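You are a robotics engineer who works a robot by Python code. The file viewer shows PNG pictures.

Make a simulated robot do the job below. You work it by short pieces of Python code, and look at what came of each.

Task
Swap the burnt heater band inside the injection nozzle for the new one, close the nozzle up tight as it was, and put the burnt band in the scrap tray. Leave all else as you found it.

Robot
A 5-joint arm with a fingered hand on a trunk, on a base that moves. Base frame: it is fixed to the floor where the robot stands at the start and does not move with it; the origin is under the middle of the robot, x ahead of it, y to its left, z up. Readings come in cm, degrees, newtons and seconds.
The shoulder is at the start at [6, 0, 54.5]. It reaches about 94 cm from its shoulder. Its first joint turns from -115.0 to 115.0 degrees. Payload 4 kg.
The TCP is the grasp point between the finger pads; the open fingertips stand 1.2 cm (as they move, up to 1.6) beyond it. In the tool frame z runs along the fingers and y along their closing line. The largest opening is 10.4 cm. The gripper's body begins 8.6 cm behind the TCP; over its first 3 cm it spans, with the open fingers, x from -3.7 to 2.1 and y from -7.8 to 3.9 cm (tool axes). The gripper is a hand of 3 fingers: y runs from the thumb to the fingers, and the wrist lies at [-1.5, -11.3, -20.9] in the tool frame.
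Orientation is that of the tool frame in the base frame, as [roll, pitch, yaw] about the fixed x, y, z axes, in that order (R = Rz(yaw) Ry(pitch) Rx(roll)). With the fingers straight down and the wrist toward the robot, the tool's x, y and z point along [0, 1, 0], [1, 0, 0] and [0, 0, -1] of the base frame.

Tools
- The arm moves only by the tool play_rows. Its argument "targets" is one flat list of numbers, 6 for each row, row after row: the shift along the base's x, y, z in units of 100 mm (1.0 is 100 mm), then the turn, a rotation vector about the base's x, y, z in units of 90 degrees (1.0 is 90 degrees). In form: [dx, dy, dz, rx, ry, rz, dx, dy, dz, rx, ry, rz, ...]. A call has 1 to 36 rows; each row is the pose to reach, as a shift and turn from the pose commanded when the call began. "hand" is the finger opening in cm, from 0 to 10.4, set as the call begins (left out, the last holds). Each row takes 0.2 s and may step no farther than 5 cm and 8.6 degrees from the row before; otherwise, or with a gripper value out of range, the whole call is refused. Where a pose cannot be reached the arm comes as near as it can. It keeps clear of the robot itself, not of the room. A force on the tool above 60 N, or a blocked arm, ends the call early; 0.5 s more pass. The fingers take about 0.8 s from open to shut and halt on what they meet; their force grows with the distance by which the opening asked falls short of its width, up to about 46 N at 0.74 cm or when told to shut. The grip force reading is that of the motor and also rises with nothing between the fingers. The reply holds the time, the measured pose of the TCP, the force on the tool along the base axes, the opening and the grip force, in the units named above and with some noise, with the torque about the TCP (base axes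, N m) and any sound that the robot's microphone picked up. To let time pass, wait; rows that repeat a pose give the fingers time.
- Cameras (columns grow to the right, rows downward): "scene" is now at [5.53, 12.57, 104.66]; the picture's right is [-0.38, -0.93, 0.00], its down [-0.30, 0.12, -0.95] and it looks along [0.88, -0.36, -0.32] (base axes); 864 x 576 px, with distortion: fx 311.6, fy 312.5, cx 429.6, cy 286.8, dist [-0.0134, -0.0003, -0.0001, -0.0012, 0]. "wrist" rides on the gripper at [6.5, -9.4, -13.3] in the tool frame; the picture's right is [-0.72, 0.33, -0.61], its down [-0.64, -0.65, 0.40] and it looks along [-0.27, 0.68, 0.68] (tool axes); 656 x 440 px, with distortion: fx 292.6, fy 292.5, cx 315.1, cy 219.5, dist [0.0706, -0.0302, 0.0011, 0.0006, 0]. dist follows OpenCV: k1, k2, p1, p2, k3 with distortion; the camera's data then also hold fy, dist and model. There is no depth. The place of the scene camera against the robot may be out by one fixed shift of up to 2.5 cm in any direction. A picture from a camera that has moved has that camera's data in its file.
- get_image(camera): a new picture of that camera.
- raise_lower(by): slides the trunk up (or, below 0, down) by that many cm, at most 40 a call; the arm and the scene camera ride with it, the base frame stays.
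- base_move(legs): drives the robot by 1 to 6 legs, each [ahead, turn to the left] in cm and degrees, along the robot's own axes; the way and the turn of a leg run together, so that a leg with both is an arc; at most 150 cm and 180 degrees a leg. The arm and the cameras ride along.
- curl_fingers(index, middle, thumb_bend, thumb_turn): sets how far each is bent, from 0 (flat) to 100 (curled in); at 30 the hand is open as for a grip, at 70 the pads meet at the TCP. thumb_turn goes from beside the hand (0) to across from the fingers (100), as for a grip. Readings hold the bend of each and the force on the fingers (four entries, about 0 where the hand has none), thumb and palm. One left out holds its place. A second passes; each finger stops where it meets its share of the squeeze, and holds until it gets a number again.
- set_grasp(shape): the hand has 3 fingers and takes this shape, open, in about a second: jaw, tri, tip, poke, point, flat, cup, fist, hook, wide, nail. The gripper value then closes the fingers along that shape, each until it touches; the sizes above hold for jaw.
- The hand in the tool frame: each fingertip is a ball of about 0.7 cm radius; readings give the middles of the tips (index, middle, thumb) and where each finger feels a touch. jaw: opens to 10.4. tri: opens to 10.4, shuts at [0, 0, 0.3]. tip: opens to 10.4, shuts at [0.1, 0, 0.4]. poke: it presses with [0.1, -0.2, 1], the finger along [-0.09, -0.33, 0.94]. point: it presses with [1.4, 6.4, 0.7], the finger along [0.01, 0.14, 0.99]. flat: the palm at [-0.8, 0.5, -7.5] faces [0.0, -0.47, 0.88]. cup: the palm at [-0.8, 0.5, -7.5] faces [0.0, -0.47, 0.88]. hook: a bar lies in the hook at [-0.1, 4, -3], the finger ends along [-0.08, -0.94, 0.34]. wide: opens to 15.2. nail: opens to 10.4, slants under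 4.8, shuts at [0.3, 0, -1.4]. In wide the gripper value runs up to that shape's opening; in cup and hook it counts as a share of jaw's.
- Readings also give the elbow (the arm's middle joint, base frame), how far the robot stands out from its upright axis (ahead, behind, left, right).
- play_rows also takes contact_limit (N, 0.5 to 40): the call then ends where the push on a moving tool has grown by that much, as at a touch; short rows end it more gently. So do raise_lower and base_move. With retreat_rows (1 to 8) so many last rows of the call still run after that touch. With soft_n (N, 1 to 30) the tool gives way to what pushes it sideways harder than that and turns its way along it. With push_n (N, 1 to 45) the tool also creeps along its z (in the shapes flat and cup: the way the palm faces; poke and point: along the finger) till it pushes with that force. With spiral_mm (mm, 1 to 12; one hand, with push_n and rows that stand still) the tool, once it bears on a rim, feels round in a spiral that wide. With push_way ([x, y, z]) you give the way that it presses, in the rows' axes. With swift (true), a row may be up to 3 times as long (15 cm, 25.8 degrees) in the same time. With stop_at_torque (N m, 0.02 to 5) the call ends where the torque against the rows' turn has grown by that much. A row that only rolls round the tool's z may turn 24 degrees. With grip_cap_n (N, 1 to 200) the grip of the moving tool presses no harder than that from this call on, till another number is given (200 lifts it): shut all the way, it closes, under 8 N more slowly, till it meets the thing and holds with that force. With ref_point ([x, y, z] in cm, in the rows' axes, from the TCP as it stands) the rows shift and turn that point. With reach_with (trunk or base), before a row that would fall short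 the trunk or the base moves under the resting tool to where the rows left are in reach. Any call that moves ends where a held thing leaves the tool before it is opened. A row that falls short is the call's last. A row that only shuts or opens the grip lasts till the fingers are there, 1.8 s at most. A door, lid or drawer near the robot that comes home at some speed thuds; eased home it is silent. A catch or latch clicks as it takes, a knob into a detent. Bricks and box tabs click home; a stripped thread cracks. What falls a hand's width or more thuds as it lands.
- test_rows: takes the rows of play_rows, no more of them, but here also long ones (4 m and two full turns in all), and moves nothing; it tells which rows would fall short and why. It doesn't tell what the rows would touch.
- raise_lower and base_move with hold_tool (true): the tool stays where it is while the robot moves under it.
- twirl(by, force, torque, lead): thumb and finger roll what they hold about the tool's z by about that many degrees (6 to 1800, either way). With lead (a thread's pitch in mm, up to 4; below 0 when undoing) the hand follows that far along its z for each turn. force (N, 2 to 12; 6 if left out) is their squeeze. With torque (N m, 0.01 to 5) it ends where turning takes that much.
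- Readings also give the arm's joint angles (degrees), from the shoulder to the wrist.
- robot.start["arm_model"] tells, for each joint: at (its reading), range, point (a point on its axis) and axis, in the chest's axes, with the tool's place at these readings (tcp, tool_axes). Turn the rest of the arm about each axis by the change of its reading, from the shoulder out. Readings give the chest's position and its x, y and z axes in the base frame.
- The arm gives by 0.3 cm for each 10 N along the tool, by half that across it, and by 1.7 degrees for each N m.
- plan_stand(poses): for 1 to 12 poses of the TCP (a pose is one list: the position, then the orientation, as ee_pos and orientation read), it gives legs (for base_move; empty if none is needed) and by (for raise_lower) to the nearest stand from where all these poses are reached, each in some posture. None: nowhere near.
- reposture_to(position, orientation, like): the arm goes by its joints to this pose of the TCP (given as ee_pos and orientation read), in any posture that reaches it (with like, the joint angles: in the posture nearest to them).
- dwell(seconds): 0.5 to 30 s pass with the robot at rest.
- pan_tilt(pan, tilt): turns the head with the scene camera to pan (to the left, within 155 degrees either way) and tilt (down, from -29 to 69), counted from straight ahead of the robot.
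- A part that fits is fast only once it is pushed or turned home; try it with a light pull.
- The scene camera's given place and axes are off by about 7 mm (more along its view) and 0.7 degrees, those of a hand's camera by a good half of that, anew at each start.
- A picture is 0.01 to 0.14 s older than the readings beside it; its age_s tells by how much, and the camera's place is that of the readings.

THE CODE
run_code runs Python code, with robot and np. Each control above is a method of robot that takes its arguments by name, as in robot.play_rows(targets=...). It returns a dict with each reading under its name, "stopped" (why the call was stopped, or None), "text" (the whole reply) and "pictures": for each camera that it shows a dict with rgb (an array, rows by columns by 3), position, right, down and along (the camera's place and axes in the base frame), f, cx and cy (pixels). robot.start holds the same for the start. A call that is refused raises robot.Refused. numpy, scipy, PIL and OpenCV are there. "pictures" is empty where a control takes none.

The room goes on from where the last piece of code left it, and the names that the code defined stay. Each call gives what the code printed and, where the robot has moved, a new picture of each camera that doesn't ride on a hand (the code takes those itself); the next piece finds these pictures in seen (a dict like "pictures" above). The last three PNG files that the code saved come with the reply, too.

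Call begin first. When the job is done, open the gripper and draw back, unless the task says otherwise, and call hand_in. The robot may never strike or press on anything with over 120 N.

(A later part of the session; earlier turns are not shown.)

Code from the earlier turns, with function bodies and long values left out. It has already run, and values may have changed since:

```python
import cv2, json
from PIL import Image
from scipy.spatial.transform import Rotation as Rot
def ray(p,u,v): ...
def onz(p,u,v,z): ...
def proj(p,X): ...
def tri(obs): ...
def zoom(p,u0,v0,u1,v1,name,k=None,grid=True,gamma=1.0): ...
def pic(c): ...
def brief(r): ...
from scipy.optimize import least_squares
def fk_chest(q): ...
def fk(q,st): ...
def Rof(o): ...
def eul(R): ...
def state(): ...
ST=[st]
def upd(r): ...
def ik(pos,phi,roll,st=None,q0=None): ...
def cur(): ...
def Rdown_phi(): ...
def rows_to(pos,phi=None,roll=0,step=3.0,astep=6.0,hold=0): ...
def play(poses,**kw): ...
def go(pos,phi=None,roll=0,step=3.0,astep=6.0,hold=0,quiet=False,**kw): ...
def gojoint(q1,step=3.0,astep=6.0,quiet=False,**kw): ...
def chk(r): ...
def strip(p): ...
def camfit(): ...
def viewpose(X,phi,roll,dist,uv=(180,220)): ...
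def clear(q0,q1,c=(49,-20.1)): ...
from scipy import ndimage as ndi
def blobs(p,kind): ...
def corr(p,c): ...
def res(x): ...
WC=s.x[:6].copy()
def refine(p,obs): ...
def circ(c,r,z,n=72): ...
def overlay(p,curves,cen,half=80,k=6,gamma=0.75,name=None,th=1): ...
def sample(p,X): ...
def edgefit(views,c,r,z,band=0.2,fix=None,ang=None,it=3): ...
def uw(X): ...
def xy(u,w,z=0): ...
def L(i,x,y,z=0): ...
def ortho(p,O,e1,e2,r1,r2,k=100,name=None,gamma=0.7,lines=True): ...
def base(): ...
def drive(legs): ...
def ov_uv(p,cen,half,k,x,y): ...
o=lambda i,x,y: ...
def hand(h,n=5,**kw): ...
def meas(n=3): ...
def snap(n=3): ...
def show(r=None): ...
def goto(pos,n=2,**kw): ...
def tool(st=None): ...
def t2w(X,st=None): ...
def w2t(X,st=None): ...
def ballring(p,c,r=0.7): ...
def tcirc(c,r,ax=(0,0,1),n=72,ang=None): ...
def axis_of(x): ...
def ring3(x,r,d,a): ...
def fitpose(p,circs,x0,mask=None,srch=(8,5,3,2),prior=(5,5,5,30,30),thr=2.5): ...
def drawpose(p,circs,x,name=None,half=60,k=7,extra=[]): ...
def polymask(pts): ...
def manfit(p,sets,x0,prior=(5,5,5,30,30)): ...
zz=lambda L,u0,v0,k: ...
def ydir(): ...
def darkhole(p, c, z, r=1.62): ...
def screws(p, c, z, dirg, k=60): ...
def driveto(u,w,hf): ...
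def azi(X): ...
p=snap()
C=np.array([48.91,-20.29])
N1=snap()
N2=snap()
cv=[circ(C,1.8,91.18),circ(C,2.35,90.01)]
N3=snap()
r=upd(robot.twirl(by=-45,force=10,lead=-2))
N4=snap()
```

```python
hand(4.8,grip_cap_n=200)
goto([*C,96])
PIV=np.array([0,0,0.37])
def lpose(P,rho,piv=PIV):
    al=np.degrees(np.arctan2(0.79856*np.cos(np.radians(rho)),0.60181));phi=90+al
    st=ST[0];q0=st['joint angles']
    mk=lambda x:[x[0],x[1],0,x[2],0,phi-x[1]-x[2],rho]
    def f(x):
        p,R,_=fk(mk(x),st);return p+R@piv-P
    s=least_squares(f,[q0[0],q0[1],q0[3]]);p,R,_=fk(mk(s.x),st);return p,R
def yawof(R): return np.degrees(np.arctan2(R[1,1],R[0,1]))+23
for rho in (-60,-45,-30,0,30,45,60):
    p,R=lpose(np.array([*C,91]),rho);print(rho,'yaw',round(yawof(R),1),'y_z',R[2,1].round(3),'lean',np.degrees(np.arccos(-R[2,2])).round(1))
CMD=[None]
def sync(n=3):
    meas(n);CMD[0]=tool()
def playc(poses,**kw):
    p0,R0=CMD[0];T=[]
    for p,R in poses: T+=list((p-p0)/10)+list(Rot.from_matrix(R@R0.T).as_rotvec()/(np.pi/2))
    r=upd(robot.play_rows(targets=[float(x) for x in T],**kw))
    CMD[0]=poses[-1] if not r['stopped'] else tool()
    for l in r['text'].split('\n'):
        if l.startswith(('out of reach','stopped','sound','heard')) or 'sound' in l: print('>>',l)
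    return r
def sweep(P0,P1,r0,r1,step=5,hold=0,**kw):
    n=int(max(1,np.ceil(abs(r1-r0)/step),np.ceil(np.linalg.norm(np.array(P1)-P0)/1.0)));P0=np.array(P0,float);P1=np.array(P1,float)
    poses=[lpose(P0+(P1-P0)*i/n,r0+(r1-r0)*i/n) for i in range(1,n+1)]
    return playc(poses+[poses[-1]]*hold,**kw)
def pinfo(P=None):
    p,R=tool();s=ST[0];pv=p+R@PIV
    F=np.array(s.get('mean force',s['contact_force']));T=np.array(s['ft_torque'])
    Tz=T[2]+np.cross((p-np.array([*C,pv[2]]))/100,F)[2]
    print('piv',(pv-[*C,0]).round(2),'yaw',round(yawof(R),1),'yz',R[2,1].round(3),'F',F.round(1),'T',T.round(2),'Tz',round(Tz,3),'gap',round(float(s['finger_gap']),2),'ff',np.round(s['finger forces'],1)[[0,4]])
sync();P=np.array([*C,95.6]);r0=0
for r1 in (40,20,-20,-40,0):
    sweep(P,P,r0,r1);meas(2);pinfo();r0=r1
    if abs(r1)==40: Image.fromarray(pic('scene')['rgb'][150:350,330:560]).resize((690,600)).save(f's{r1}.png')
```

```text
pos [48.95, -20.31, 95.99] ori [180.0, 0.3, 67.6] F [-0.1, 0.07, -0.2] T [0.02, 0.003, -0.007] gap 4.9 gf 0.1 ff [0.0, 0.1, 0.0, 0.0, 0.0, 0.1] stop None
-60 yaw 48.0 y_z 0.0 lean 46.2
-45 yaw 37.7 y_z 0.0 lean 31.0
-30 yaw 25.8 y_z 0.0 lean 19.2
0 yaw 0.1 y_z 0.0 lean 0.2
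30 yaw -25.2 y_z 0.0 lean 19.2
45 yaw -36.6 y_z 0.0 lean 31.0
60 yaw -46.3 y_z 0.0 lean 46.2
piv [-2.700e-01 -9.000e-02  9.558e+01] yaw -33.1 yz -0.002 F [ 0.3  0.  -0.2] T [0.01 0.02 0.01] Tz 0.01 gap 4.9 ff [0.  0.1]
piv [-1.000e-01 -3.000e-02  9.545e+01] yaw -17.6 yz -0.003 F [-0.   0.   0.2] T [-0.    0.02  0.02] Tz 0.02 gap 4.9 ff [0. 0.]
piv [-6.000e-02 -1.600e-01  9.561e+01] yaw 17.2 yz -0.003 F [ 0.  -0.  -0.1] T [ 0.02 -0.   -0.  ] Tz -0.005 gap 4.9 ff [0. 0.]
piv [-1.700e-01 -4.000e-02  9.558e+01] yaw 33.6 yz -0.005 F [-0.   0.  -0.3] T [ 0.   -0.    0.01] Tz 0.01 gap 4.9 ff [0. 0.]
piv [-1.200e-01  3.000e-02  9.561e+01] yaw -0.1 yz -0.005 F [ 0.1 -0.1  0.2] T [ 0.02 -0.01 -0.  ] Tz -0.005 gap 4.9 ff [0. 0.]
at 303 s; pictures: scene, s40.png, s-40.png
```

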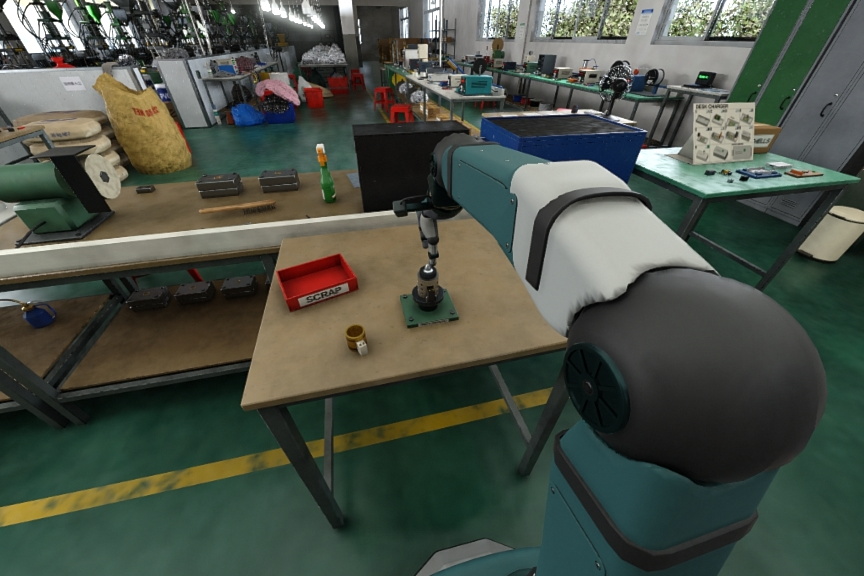

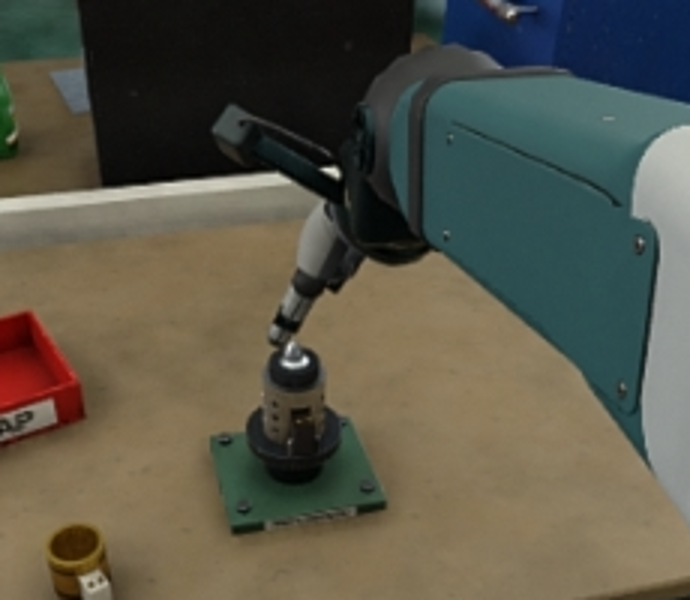

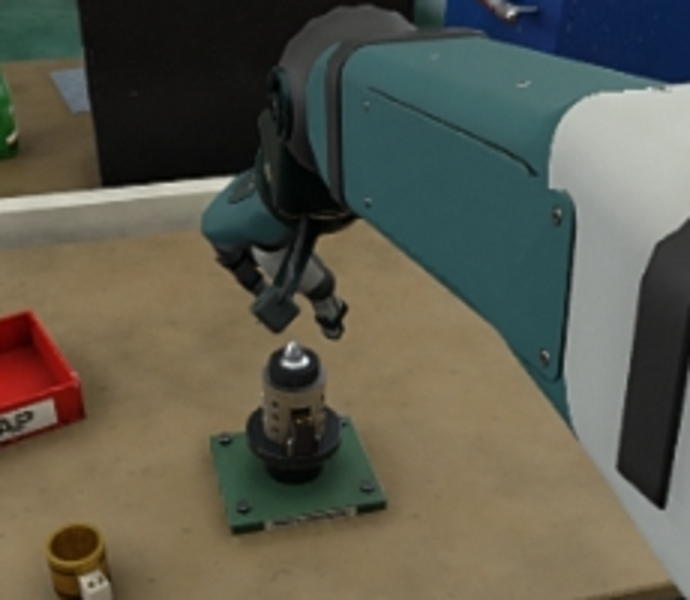

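```python
def unwrap(p,r=1.8,z0=89.8,z1=91.6,a0=40,a1=200,c=None):
    c=C if c is None else c
    a=np.radians(np.arange(a0,a1,1/6));z=np.arange(z1,z0,-1/80)
    X=np.stack([c[0]+r*np.cos(a)[None]+0*z[:,None],c[1]+r*np.sin(a)[None]+0*z[:,None],z[:,None]+0*a[None]],2)
    return (255*(sample(p,X)/255.)**0.5).astype(np.uint8)
def settle(P,rho,n=2):
    for i in range(n):
        sync(3);p,R=tool()
        if np.linalg.norm(p+R@PIV-P)<0.07: break
        playc([lpose(P,rho)])
    else: meas(3)
ZN=90.83
P=np.array([*C,ZN])
sweep([*C,95.6],[*C,92.5],0,8);sync();r=sweep([*C,92.5],P,8,8,contact_limit=4);settle(P,8);pinfo()
r=playc([CMD[0]]*8,hand=0,grip_cap_n=24);robot.dwell(seconds=2);meas(3);pinfo()
K0=snap()
rho=8
for i in range(12):
    sweep(P,P,rho,rho-1);rho-=1;meas(3);print(rho,end=' ');pinfo()
K1=snap()
Image.fromarray(np.vstack([unwrap(q) for q in (N1,K0,K1)])).save('m.png')
```

```text
piv [ 7.000e-02 -1.000e-01  9.071e+01] yaw -6.4 yz 0.002 F [ 0.3 -0.1  0.1] T [ 0.   -0.    0.02] Tz 0.02 gap 4.9 ff [0. 0.]
piv [ 6.000e-02 -5.000e-02  9.073e+01] yaw -6.6 yz 0.002 F [-0.8  3.2  0.1] T [-0.02 -0.01 -0.08] Tz -0.076 gap 2.85 ff [19.9 22.4]
7 piv [ 2.000e-02 -1.000e-02  9.073e+01] yaw -5.4 yz 0.003 F [-2.5 -3.5 -0.1] T [-0.03  0.05  0.07] Tz 0.069 gap 2.55 ff [22.4 23.1]
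6 piv [ 0.000e+00 -1.000e-02  9.075e+01] yaw -4.9 yz -0.002 F [-0.4  0.9  0.2] T [-0.02  0.03 -0.03] Tz -0.034 gap 2.6 ff [22.4 23.4]
5 piv [ 3.00e-02 -2.80e-01  9.08e+01] yaw -4.2 yz 0.0 F [-1.2 -1.7  0. ] T [-0.01 -0.03 -0.01] Tz -0.01 gap 2.86 ff [23.7 22.2]
4 piv [-2.000e-02 -1.100e-01  9.078e+01] yaw -3.1 yz -0.003 F [-1.9 -3.3  0.1] T [0.   0.04 0.08] Tz 0.078 gap 2.67 ff [22.2 22. ]
3 piv [ 9.000e-02 -1.000e-01  9.086e+01] yaw -2.2 yz -0.005 F [-1.  -1.3  0.3] T [ 0.02  0.01 -0.02] Tz -0.019 gap 2.59 ff [22.5 23.7]
2 piv [ 8.000e-02 -1.000e-02  9.077e+01] yaw -1.3 yz -0.002 F [0.5 1.3 0. ] T [ 0.01 -0.02  0.07] Tz 0.071 gap 2.64 ff [23.  22.5]
1 piv [ 6.000e-02 -2.300e-01  9.083e+01] yaw -0.4 yz -0.003 F [-0.4 -2.4  0.1] T [-0.03 -0.02  0.06] Tz 0.054 gap 2.74 ff [23.3 21.2]
0 piv [ 8.000e-02 -1.000e-01  9.084e+01] yaw 0.2 yz -0.005 F [0.4 1.4 0.2] T [ 0.   -0.06 -0.04] Tz -0.042 gap 2.75 ff [23.6 22.5]
-1 piv [ 1.000e-01 -9.000e-02  9.085e+01] yaw 1.2 yz -0.007 F [-0.2 -1.  -0.1] T [-0.   -0.01  0.03] Tz 0.026 gap 2.66 ff [22.8 22. ]
-2 piv [ 0.1  -0.11 90.77] yaw 2.0 yz -0.001 F [ 0.1  2.2 -0.1] T [ 0.   -0.01 -0.04] Tz -0.041 gap 2.81 ff [22.9 23. ]
-3 piv [ 6.000e-02 -1.800e-01  9.083e+01] yaw 3.0 yz -0.002 F [-0.1 -2.   0.4] T [-0.02 -0.    0.08] Tz 0.078 gap 2.89 ff [22.6 22.3]
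-4 piv [-2.000e-02 -2.600e-01  9.074e+01] yaw 4.0 yz -0.005 F [ 0.  -6.1  0.2] T [-0.    0.01  0.06] Tz 0.057 gap 2.88 ff [23.1 21.4]
at 347 s; pictures: scene, m.png
```

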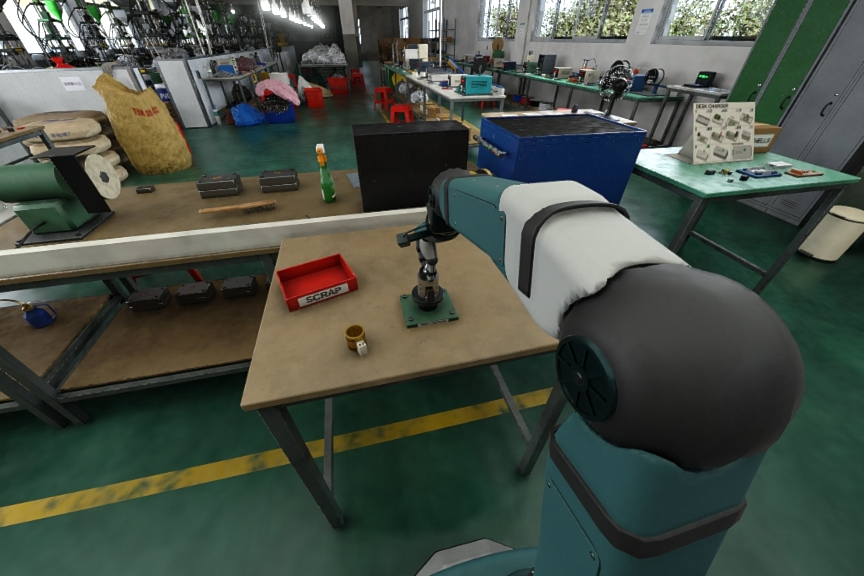

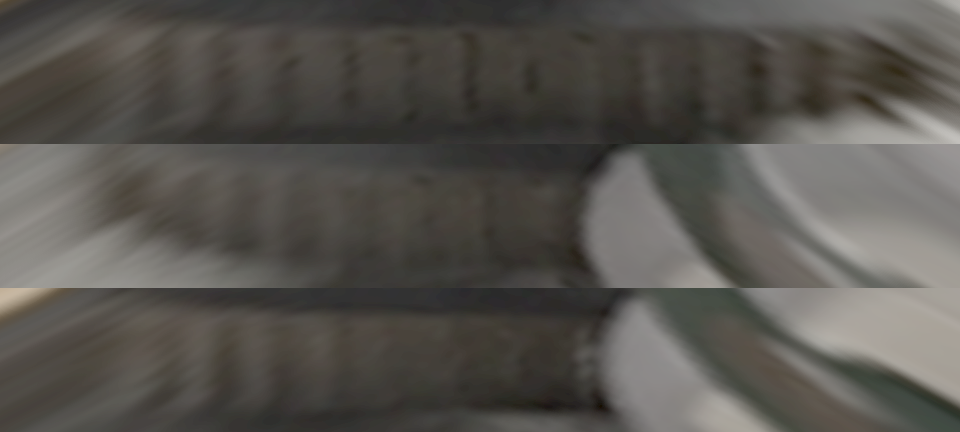

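```python
ims=[]
for i in range(6):
    r=robot.dwell(seconds=0.5);print(r['ee_pos'],r['orientation'],r['contact_force'],r['mean force'],r['ft_torque'],r['fingertips'][0],r['fingertips'][2],r['touch'],r['finger forces'])
    if i<4: ims.append(overlay(corr(pic('wrist'),WC),cv,[*C,90],half=55,k=5,gamma=0.55))
Image.fromarray(np.vstack([np.hstack(ims[:2]),np.hstack(ims[2:])])).save('m.png')
```

```text
[48.89, -20.55, 91.11] [-179.7, 2.8, 71.0] [0.1, -7.5, 0.3] [-0.73, -7.11, 0.53] [-0.02, 0.02, 0.05] [0.42, 2.03, 0.32] [0.43, -2.36, 0.3] [[0.44, 1.64, 0.42], None, [0.55, -1.76, 0.32]] [23.3, 0.0, 0.1, 0.1, 21.4, 0.0]
[48.89, -20.55, 91.11] [-179.7, 2.8, 71.0] [-0.9, -7.2, 0.5] [-0.65, -7.39, 0.36] [-0.02, 0.04, 0.09] [0.42, 2.03, 0.32] [0.43, -2.36, 0.3] [[0.45, 1.7, 0.36], None, [0.44, -1.78, 0.33]] [23.3, 0.0, 0.1, 0.1, 21.3, 0.0]
[48.89, -20.55, 91.11] [-179.7, 2.8, 71.0] [-0.3, -8.2, 0.6] [-0.66, -7.73, 0.47] [-0.01, 0.0, 0.03] [0.42, 2.03, 0.32] [0.43, -2.36, 0.3] [[0.4, 1.66, 0.34], None, [0.54, -1.8, 0.3]] [23.3, 0.0, 0.0, 0.0, 21.3, 0.0]
[48.89, -20.55, 91.11] [-179.7, 2.8, 71.0] [-0.7, -7.5, 0.7] [-0.58, -7.76, 0.45] [0.01, 0.0, 0.06] [0.42, 2.03, 0.32] [0.43, -2.36, 0.3] [[0.4, 1.64, 0.36], None, [0.49, -1.81, 0.23]] [23.2, 0.0, 0.1, 0.1, 21.3, 0.1]
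[48.89, -20.55, 91.11] [-179.7, 2.8, 71.0] [0.4, -8.0, 0.8] [-0.74, -7.66, 0.21] [0.01, 0.0, 0.05] [0.42, 2.03, 0.32] [0.43, -2.36, 0.3] [[0.41, 1.63, 0.47], None, [0.49, -1.83, 0.32]] [23.3, 0.0, 0.0, 0.0, 21.2, 0.0]
[48.89, -20.55, 91.11] [-179.7, 2.8, 71.0] [-0.3, -7.3, 0.7] [-1.12, -7.92, 0.3] [-0.03, 0.01, 0.1] [0.42, 2.03, 0.32] [0.43, -2.36, 0.3] [[0.39, 1.75, 0.39], None, [0.47, -1.77, 0.31]] [23.3, 0.0, 0.0, 0.0, 21.3, 0.0]
at 350 s; pictures: scene, m.png
```

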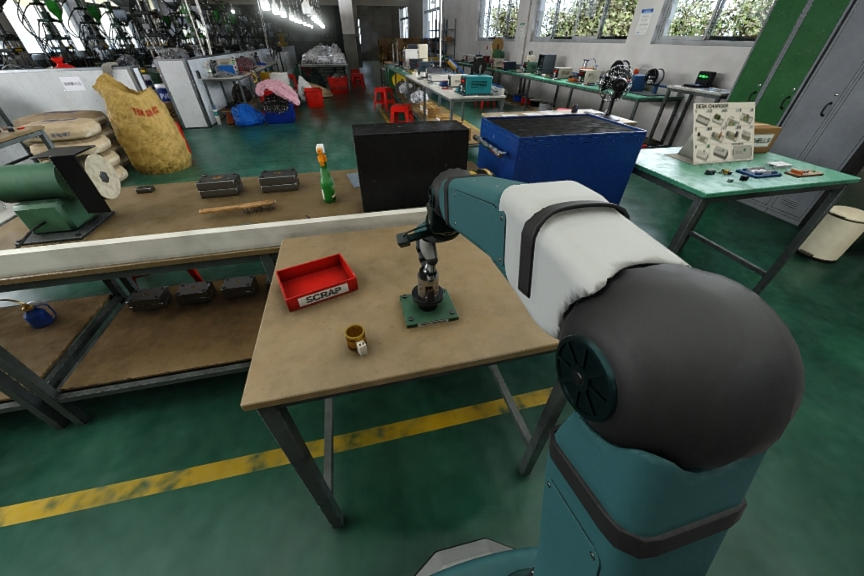

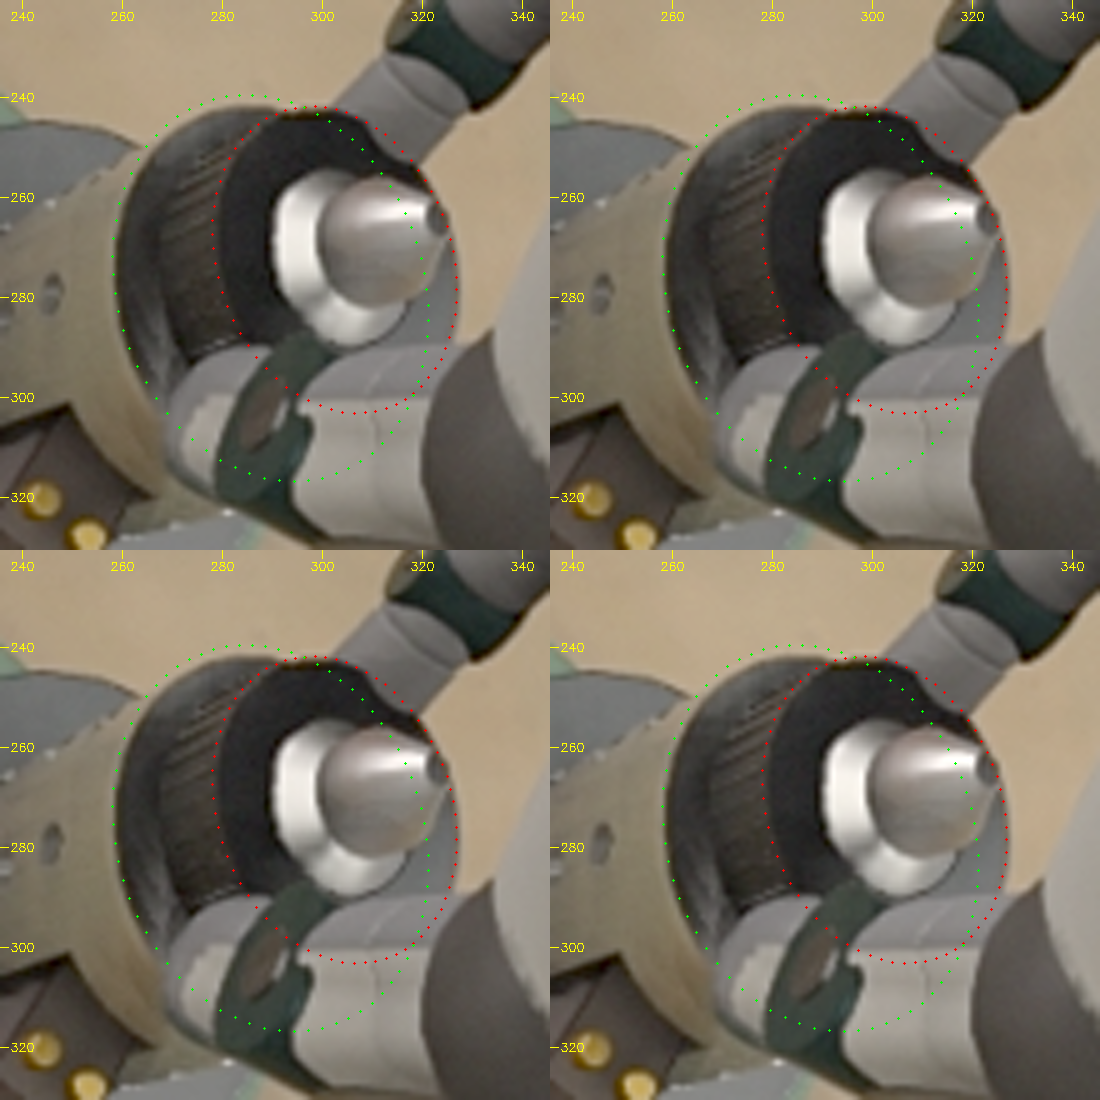

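```python
def snap(n=3):
    r=upd(robot.dwell(seconds=0.5));ps=[pic('wrist') for i in range(n)]
    p=dict(ps[-1]);p['rgb']=np.mean([x['rgb'] for x in ps],0).round().astype(np.uint8);p['st']=r
    return corr(p,WC)
def filt(g=0.3):
    p,R=tool();p0,R0=CMD[0];rv=Rot.from_matrix(R@R0.T).as_rotvec()
    CMD[0]=(p0+g*(p-p0),Rot.from_rotvec(g*rv).as_matrix()@R0)
r=playc([CMD[0]]*6,hand=4.9,grip_cap_n=200)
sweep(P,P,rho,0);rho=0
K2=snap(5);pinfo();print(ST[0]['fingertips'])
def cfit(p):
    return edgefit([p],C,2.35,90.01,band=0.2,fix=np.array([0,0,1,1],bool),ang=np.arange(20,190,4))[0][:2]
print(cfit(N1),cfit(N3),cfit(K2))
Image.fromarray(np.vstack([unwrap(q,c=cfit(q)) for q in (N1,N3,K2)])).save('m.png')
```

```text
piv [ 2.000e-02 -9.000e-02  9.086e+01] yaw 0.5 yz -0.003 F [-0.1  0.1  0.3] T [ 0.03  0.   -0.02] Tz -0.02 gap 4.94 ff [0.  0.1]
[[-0.01, 3.07, 0.41], [-0.83, -0.44, -4.76], [0.06, -3.31, 0.22]]
[ 48.9306876  -20.31266328] [ 49.04219404 -20.2829619 ] [ 48.85498084 -20.42448033]
at 354 s; pictures: scene, m.png
```

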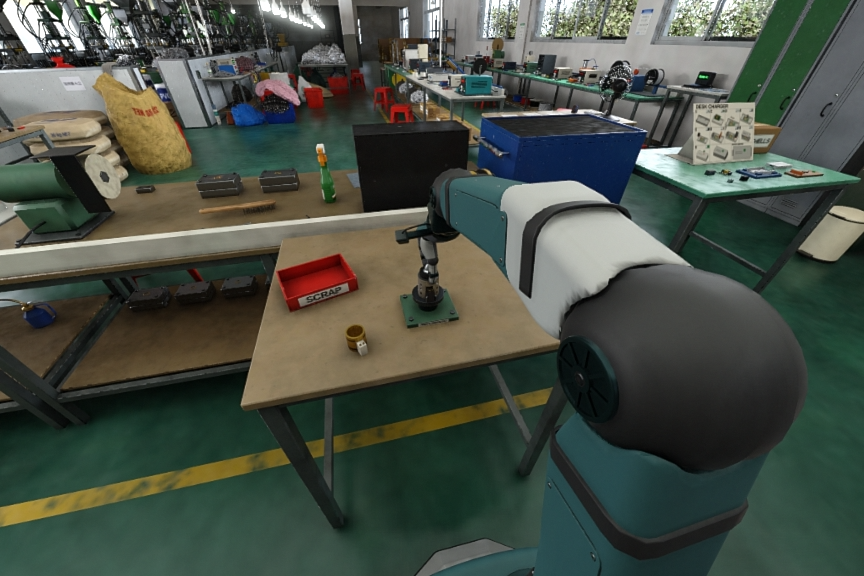

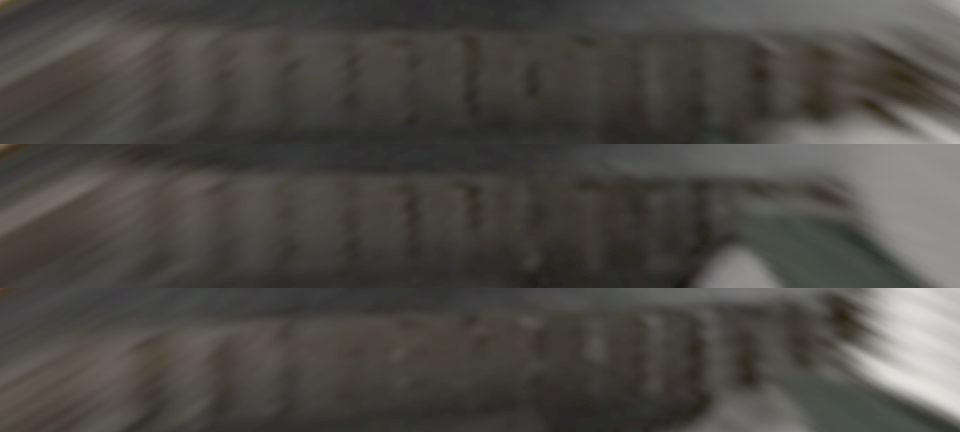

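```python
def pinfo(pre=''):
    p,R=tool();s=ST[0];pv=p+R@PIV
    F=np.array(s.get('mean force',s['contact_force']));T=np.array(s['ft_torque'])
    Tz=T[2]+np.cross((p-np.array([*C,pv[2]]))/100,F)[2];ft=np.array(s['fingertips'])
    print(pre,'piv',(pv-[*C,0]).round(2).tolist(),'yaw',round(yawof(R),1),'F',F.round(1),'T',T.round(2),'Tz',round(Tz,3),'ff',np.round(s['finger forces'],1)[[0,1,4]],'tips',ft[0].round(2),ft[2].round(2))
np.set_printoptions(suppress=True)
filt();sweep(P,P,0,20);rho=20;filt();sweep(P,P,20,20);pinfo()
r=playc([CMD[0]]*8,hand=0,grip_cap_n=12);robot.dwell(seconds=2);meas(3);pinfo()
for i in range(14):
    sweep(P,P,rho,rho-3);rho-=3;meas(3);pinfo(rho)
K3=snap();overlay(K3,cv,[*C,90],half=65,k=6,gamma=0.55,name='m.png')
```

```text
piv [0.02, -0.08, 90.79] yaw -16.9 F [0.5 0.9 1.4] T [-0.01  0.01 -0.03] Tz -0.03 ff [0.  0.1 0. ] tips [-0.01  3.07  0.41] [ 0.06 -3.31  0.22]
 piv [-0.01, -0.11, 90.79] yaw -16.8 F [-1.4 -1.   0. ] T [-0.01  0.   -0.02] Tz -0.018 ff [9.6 0.  9.8] tips [0.02 2.14 0.37] [ 0.03 -2.34  0.31]
17 piv [0.01, -0.08, 90.8] yaw -14.2 F [-1.4 -1.9 -0.2] T [0.   0.02 0.  ] Tz -0.001 ff [10.4  0.  10.3] tips [-0.04  2.1   0.41] [-0.03 -2.42  0.33]
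14 piv [0.03, -0.08, 90.8] yaw -11.8 F [-1.  -1.8  0.4] T [-0.   -0.02 -0.03] Tz -0.034 ff [10.9  0.  10.1] tips [-0.12  2.11  0.42] [-0.07 -2.4   0.34]
11 piv [0.02, -0.07, 90.79] yaw -9.2 F [-0.4 -1.4  0.4] T [-0.02 -0.04 -0.05] Tz -0.047 ff [11.2  0.1 10.3] tips [-0.12  2.11  0.42] [-0.07 -2.4   0.34]
8 piv [-0.01, -0.15, 90.75] yaw -6.8 F [-0.   0.2  0.1] T [ 0.03 -0.01 -0.02] Tz -0.02 ff [10.5  0.  10. ] tips [-0.09  2.08  0.36] [-0.08 -2.39  0.35]
5 piv [-0.08, -0.25, 90.68] yaw -4.3 F [ 1.  -0.   0.2] T [ 0.03 -0.   -0.03] Tz -0.024 ff [11.3  0.   9.6] tips [-0.09  2.08  0.36] [-0.09 -2.38  0.36]
2 piv [-0.09, -0.28, 90.65] yaw -1.6 F [ 0.7 -0.5  0. ] T [ 0.   -0.05 -0.02] Tz -0.017 ff [11.2  0.   9.6] tips [-0.09  2.08  0.36] [-0.09 -2.38  0.36]
-1 piv [-0.09, -0.31, 90.64] yaw 1.0 F [ 0.8 -0.2  0.6] T [ 0.01 -0.04 -0.05] Tz -0.047 ff [11.3  0.1  9.8] tips [-0.09  2.08  0.36] [-0.02 -2.45  0.24]
-4 piv [-0.09, -0.33, 90.62] yaw 3.7 F [ 2.5 -1.4  0.6] T [-0.   -0.04 -0.04] Tz -0.034 ff [12.5  0.1  9.1] tips [-0.09  2.08  0.36] [-0.08 -2.32  0.28]
-7 piv [-0.1, -0.35, 90.65] yaw 6.3 F [ 2.9 -2.3 -0.2] T [ 0.    0.   -0.03] Tz -0.019 ff [12.3  0.   8.6] tips [-0.09  2.08  0.36] [-0.   -2.37  0.35]
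-10 piv [-0.08, -0.37, 90.64] yaw 8.7 F [ 1.9 -3.2  0.2] T [ 0.04 -0.04 -0.05] Tz -0.041 ff [12.1  0.   9.2] tips [-0.09  2.08  0.36] [-0.09 -2.42  0.38]
-13 piv [-0.09, -0.33, 90.64] yaw 11.5 F [ 2.6 -4.4  0. ] T [-0.02 -0.01 -0.03] Tz -0.016 ff [12.8  0.1  8.7] tips [-0.09  2.08  0.36] [-0.04 -2.25  0.35]
-16 piv [-0.05, -0.32, 90.65] yaw 14.0 F [ 1.2 -2.9  0.1] T [ 0.   -0.01 -0.04] Tz -0.036 ff [11.9  0.   9.6] tips [-0.09  2.08  0.36] [-0.11 -2.27  0.24]
-19 piv [0.1, -0.15, 90.9] yaw 16.5 F [ 2.6 -4.2  0.8] T [ 0.    0.03 -0.02] Tz -0.023 ff [12.7  0.   9.2] tips [-0.09  2.08  0.36] [-0.06 -2.29  0.28]
-22 piv [0.08, -0.19, 90.9] yaw 19.1 F [ 3.3 -2.7  0.8] T [ 0.02  0.01 -0.03] Tz -0.025 ff [12.6  0.   8.9] tips [-0.09  2.08  0.36] [-0.06 -2.29  0.28]
at 391 s; pictures: scene, m.png
```

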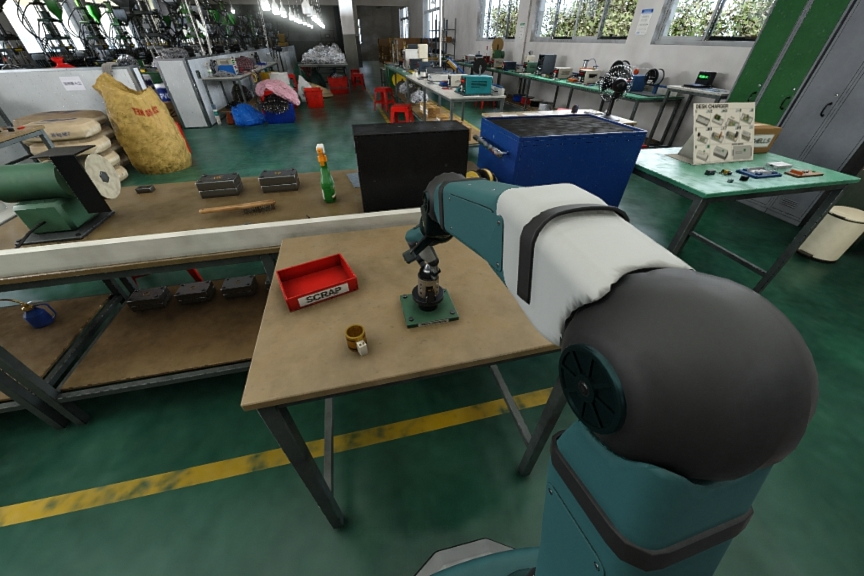

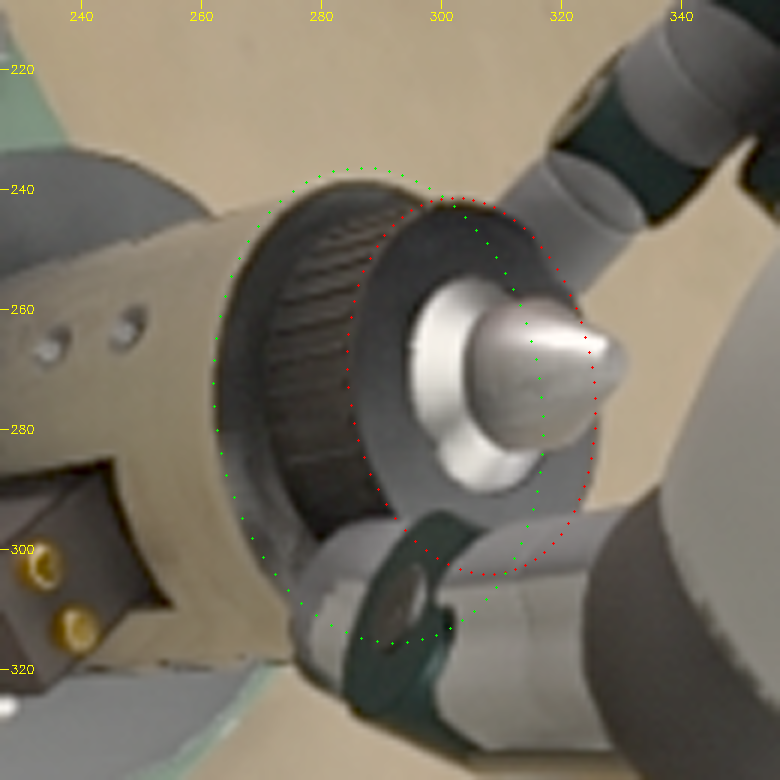

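```python
def nutc(p,z=91.18):
    a0=np.degrees(np.arctan2(*(p['position'][:2]-C)[::-1]))
    return edgefit([p],C,1.8,z,band=0.25,fix=np.array([0,0,1,1],bool),ang=np.arange(a0-150,a0+10,4))[0][:2]
def phase(p,c,z=91.18,a0=None,span=(-45,15)):
    a0=np.degrees(np.arctan2(*(p['position'][:2]-C)[::-1]))%360 if a0 is None else a0
    a=np.arange(a0+span[0],a0+span[1],0.25);zz_=np.arange(z-0.9,z-0.15,0.05);ar=np.radians(a)
    X=np.stack([c[0]+1.8*np.cos(ar)[None]+0*zz_[:,None],c[1]+1.8*np.sin(ar)[None]+0*zz_[:,None],zz_[:,None]+0*ar[None]],2)
    I=sample(p,X).astype(float).sum(2).mean(0);I=I/ndi.gaussian_filter1d(I,30)-1
    w=np.hanning(len(a));f=(w*I*np.exp(-2j*np.pi*a/10)).sum()/w.sum()
    return (-np.degrees(np.angle(-f))/36)%10,abs(f)
Ks=[K3]
for i in range(5):
    sweep(P,P,rho,rho-3);rho-=3;Ks.append(snap(4));pinfo(rho)
for q in Ks:
    c=nutc(q);print(c.round(2),round(yawof(tool(q['st'])[1]),1),np.round(phase(q,c),3))
Image.fromarray(np.vstack([unwrap(q,c=nutc(q),a0=80,a1=200) for q in Ks])).save('m.png')
for q in (N1,N3,K2): print(np.round(phase(q,nutc(q)),3),np.round(phase(q,nutc(q),span=(0,50)),3))
```

```text
-25 piv [0.12, -0.2, 90.91] yaw 21.5 F [ 1.3 -2.2  0.7] T [ 0.01  0.03 -0.08] Tz -0.081 ff [11.5  0.   9.4] tips [-0.09  2.08  0.36] [-0.06 -2.29  0.28]
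-28 piv [0.14, -0.18, 90.94] yaw 24.0 F [ 1.1 -3.5  0.2] T [ 0.03  0.02 -0.06] Tz -0.064 ff [11.2  0.1  9.6] tips [-0.09  2.08  0.36] [-0.06 -2.29  0.28]
-31 piv [0.15, -0.24, 90.93] yaw 26.5 F [ 2.  -1.5  0.2] T [-0.01  0.02 -0.04] Tz -0.04 ff [11.1  0.1  8.8] tips [-0.09  2.08  0.36] [-0.06 -2.29  0.28]
-34 piv [0.13, -0.22, 90.94] yaw 29.1 F [ 4.6 -2.4  0.2] T [ 0.02  0.02 -0.02] Tz -0.019 ff [12.8  0.1  8.4] tips [-0.09  2.08  0.36] [-0.06 -2.29  0.28]
-37 piv [0.14, -0.22, 90.94] yaw 31.2 F [ 4.1 -2.3  0.1] T [ 0.01 -0.02 -0.04] Tz -0.04 ff [12.8  0.1  8.5] tips [-0.09  2.08  0.36] [-0.06 -2.29  0.28]
[ 48.89 -20.24] 19.1 [8.514 0.069]
[ 48.87 -20.22] 21.5 [0.163 0.078]
[ 48.75 -20.33] 24.0 [1.539 0.076]
[ 49.01 -20.38] 26.5 [4.424 0.099]
[ 49.06 -20.35] 29.1 [6.567 0.097]
[ 48.89 -20.1 ] 31.2 [0.627 0.112]
[8.591 0.064] [4.405 0.071]
[8.731 0.067] [5.132 0.037]
[3.004 0.027] [8.535 0.101]
at 395 s; pictures: scene, m.png
```

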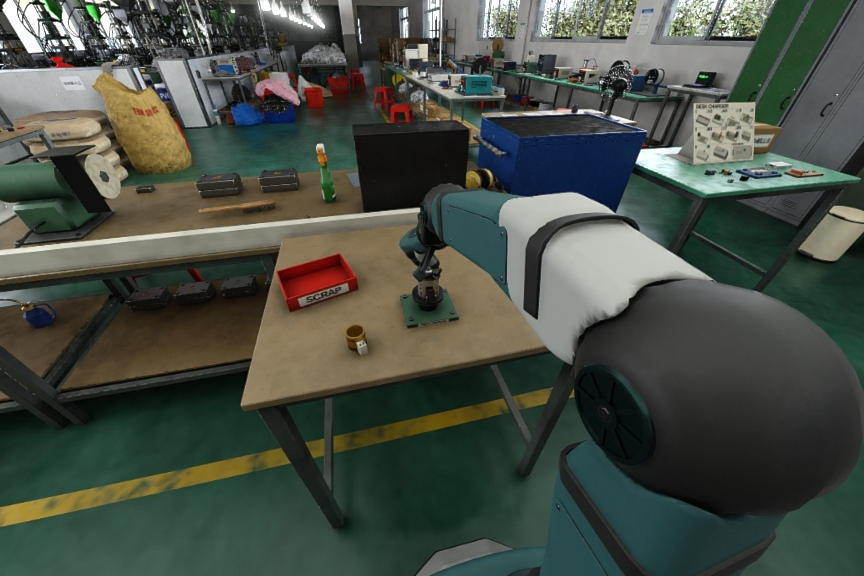

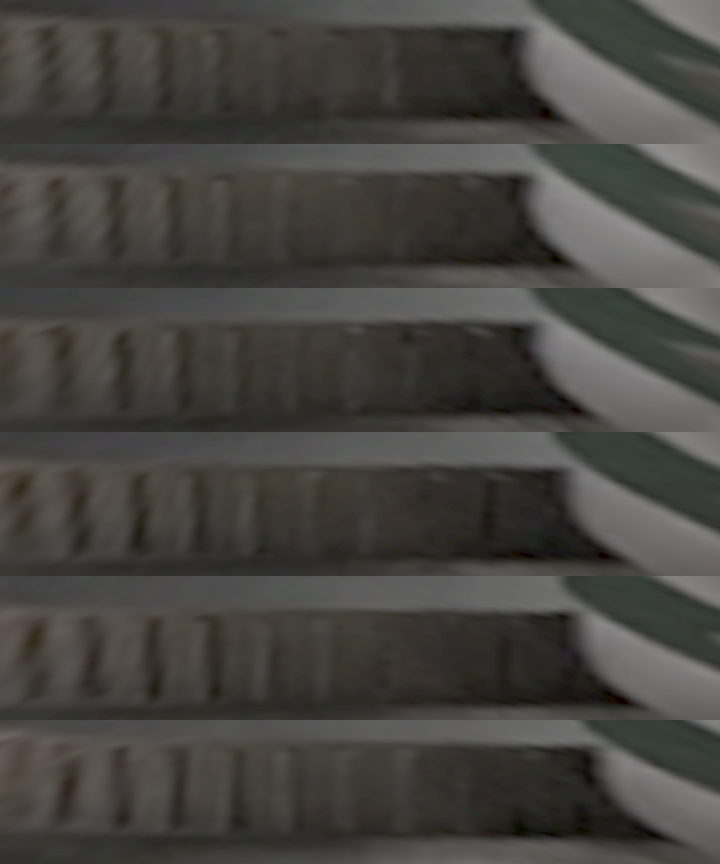

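```python
TURN=[58.0];LOG=[]
def openf(h=4.9): return playc([CMD[0]]*4,hand=h,grip_cap_n=200)
def closef(cap=10,n=8): return playc([CMD[0]]*n,hand=0,grip_cap_n=cap)
def Tz():
    p,R=tool();s=ST[0];F=np.array(s.get('mean force',s['contact_force']));T=np.array(s['ft_torque'])
    return T[2]+np.cross((p-np.array([*C,p[2]]))/100,F)[2]
def nuth(p,zg):
    a0=np.degrees(np.arctan2(*(p['position'][:2]-C)[::-1]))
    c=edgefit([p],C,2.35,90.01,band=0.25,fix=np.array([0,0,1,1],bool),ang=np.arange(a0-110,a0+50,4))[0][:2]
    best=None
    for z in np.arange(zg-0.4,zg+0.41,0.02):
        a=np.radians(np.r_[np.arange(a0-150,a0+40,3)]);t=np.array([-0.05,0.05])
        X=np.stack([c[0]+(1.8+t[None])*np.cos(a)[:,None],c[1]+(1.8+t[None])*np.sin(a)[:,None],z+0*t[None]*a[:,None]],2)
        I=np.log(sample(p,X).astype(float)+10);g=np.linalg.norm(I[:,0]-I[:,1],axis=1).mean()
        if best is None or g>best[0]: best=(g,z)
    return c,best[1]
cur_rho=[rho];cur_P=[P.copy()]
def mv(P1,r1,step=6,**kw):
    r=sweep(cur_P[0],np.array(P1,float),cur_rho[0],r1,step=step,**kw);cur_P[0]=np.array(P1,float);cur_rho[0]=r1;return r
def stroke(z0,z1,ra,rb,cap=10,step=5,**kw):
    mv([*C,z0],ra,step=7);filt(0.2)
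    closef(cap);y0=yawof(tool()[1])
    r=mv([*C,z1],rb,step=step,hold=2,**kw);y1=yawof(tool()[1]);TURN[0]+=y1-y0;pinfo('%5.0f'%TURN[0])
    openf();filt(0.2);return r
def look(zg,name=None):
    mv([*C,cur_P[0][2]],0,step=7);filt(0.2);p=snap(4);c,z=nuth(p,zg);LOG.append((TURN[0],z));print('turn',round(TURN[0]),'c',(c-C).round(2),'nut top',round(z,2))
    return z,overlay(p,[circ(c,1.8,z),circ(c,2.35,90.01)],[*C,90.5],half=55,k=5,gamma=0.55,name=name)
print(nuth(N1,91.18),nuth(N3,91.18))
openf();filt()
z,a=look(91.2)
for i in range(5): stroke(90.85+0.03*i,90.88+0.03*i,35,-35)
z,b=look(91.4)
Image.fromarray(np.hstack([a,b])).save('m.png')
```

```text
(array([ 48.92732036, -20.31199591]), np.float64(91.17999999999992)) (array([ 49.0402897 , -20.27903713]), np.float64(91.19999999999992))
turn 58 c [ 0.   -0.17] nut top 91.36
  117 piv [0.17, -0.12, 90.86] yaw 30.0 F [ 2.  -2.4  0.1] T [ 0.02 -0.03  0.  ] Tz -0.004 ff [9.1 0.  8.3] tips [0.04 2.18 0.37] [-0.14 -2.27  0.32]
  176 piv [0.09, -0.11, 90.84] yaw 30.1 F [ 4.  -1.4  0.2] T [ 0.04 -0.06 -0.05] Tz -0.052 ff [11.4  0.   7.5] tips [0.   2.13 0.44] [-0.02 -2.29  0.21]
  235 piv [-0.07, -0.1, 90.78] yaw 29.8 F [ 4.7 -0.6  0.7] T [ 0.01 -0.08 -0.05] Tz -0.051 ff [12.2  0.1  7.5] tips [-0.17  2.15  0.53] [-0.16 -2.34  0.18]
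  294 piv [-0.07, -0.02, 90.93] yaw 30.0 F [-0.4 -1.4  0.6] T [ 0.02 -0.04  0.02] Tz 0.022 ff [9.9 0.  9.6] tips [-0.05  2.27  0.46] [-0.12 -2.27  0.3 ]
  353 piv [0.06, -0.02, 91.01] yaw 30.1 F [ 3.9 -0.9  0.8] T [-0.01 -0.04 -0.02] Tz -0.025 ff [11.   0.   7.8] tips [-0.03  2.08  0.4 ] [ 0.03 -2.39  0.36]
turn 353 c [-0.19 -0.06] nut top 91.4
at 454 s; pictures: scene, m.png
```

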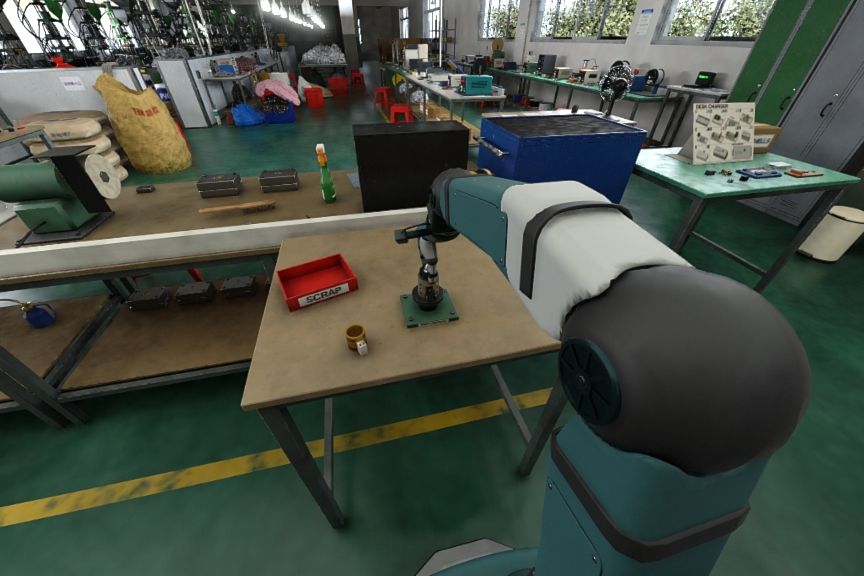

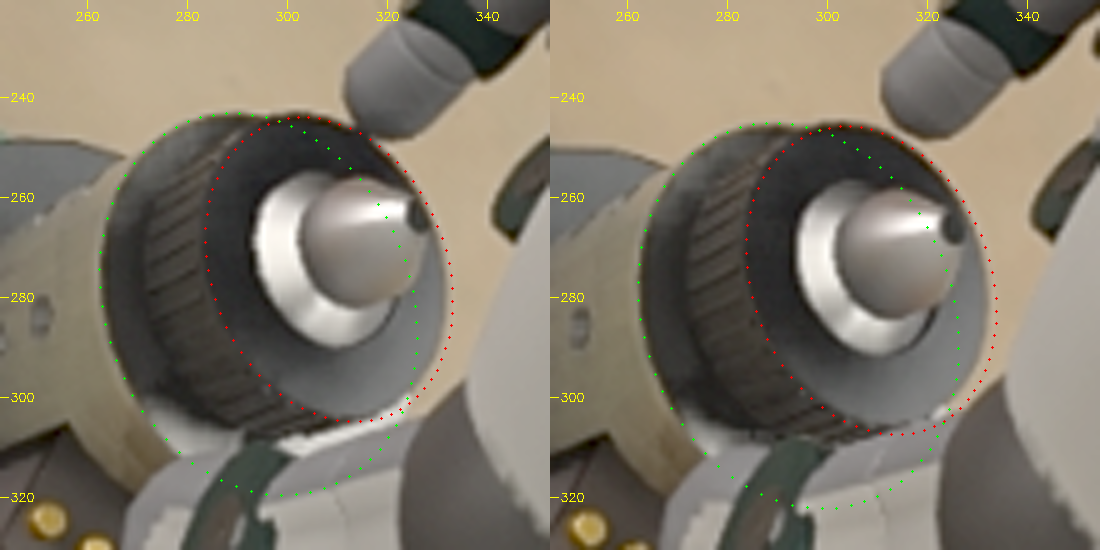

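```python
for i in range(6): stroke(91.0+0.025*i,91.025+0.025*i,35,-35)
mv([*C,cur_P[0][2]],0,step=7);filt(0.2);p=snap(4);K4=p
def tipdot(p):
    uv=proj(p,[*C,92.82])[0];u,v=uv.round().astype(int)
    im=cv2.resize(p['rgb'][v-7:v+8,u-7:u+8].astype(np.float32).sum(2),None,fx=8,fy=8,interpolation=cv2.INTER_CUBIC)
    d=ndi.gaussian_filter(im,10)-ndi.gaussian_filter(im,26);j=np.unravel_index(d[20:-20,20:-20].argmin(),(80,80))
    return onz(p,u-7+(j[1]+20.5)/8-.5,v-7+(j[0]+20.5)/8-.5,92.82)[:2]
def nuth2(p,zg):
    c=tipdot(p);a0=np.degrees(np.arctan2(*(p['position'][:2]-C)[::-1]));sc=[]
    zs=np.arange(zg-0.5,zg+0.51,0.02)
    for z in zs:
        a=np.radians(np.r_[np.arange(a0-190,a0+40,3)]);t=np.array([-0.05,0.05])
        X=np.stack([c[0]+(1.8+t[None])*np.cos(a)[:,None],c[1]+(1.8+t[None])*np.sin(a)[:,None],z+0*t[None]*a[:,None]],2)
        I=np.log(sample(p,X).astype(float)+10);sc.append(np.linalg.norm(I[:,0]-I[:,1],axis=1).mean())
    return c,zs[np.argmax(sc)]
ims=[]
for q,zg in ((N1,91.2),(K4,91.5)):
    c,z=nuth2(q,zg);print(c.round(2),z);ims.append(overlay(q,[circ(c,1.8,z),circ(c,0.23,92.82,12)],[*C,90.5],half=55,k=5,gamma=0.55))
Image.fromarray(np.hstack(ims)).save('m.png')
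```

```text
412 piv [0.04, -0.01, 91.0] yaw 29.9 F [ 2.3 -0.7  0.4] T [ 0.06 -0.03 -0.03] Tz -0.033 ff [9.9 0.  7.9] tips [0.06 2.15 0.38] [ 0.01 -2.36  0.34]
  471 piv [0.05, -0.21, 91.1] yaw 29.9 F [ 3.3 -3.2  0.4] T [ 0.04 -0.07 -0.04] Tz -0.039 ff [10.4  0.1  7.6] tips [-0.01  2.25  0.45] [-0.13 -2.25  0.18]
  531 piv [-0.02, -0.17, 91.02] yaw 30.0 F [ 0.2 -1.2  0.1] T [ 0.01 -0.02 -0.02] Tz -0.019 ff [8.  0.1 8.1] tips [-0.04  2.27  0.33] [-0.03 -2.22  0.16]
  590 piv [0.08, 0.01, 91.0] yaw 29.9 F [ 3.1 -1.3 -0.3] T [ 0.02 -0.05 -0.06] Tz -0.065 ff [10.1  0.   7.6] tips [0.08 2.23 0.4 ] [-0.02 -2.18  0.15]
  649 piv [0.05, -0.07, 91.12] yaw 29.9 F [ 2.4 -1.1  0.1] T [ 0.   -0.02 -0.03] Tz -0.032 ff [10.8  0.   8.3] tips [-0.01  2.23  0.34] [ 0.07 -2.3   0.29]
  708 piv [-0.04, -0.07, 91.17] yaw 30.1 F [ 2.3  0.6 -0.1] T [ 0.03 -0.05 -0.02] Tz -0.022 ff [9.5 0.1 8.1] tips [0.03 2.21 0.37] [-0.04 -2.32  0.31]
[ 48.92 -20.31] 91.17999999999991
[ 48.82 -20.25] 91.45999999999991
at 516 s; pictures: scene, m.png
```

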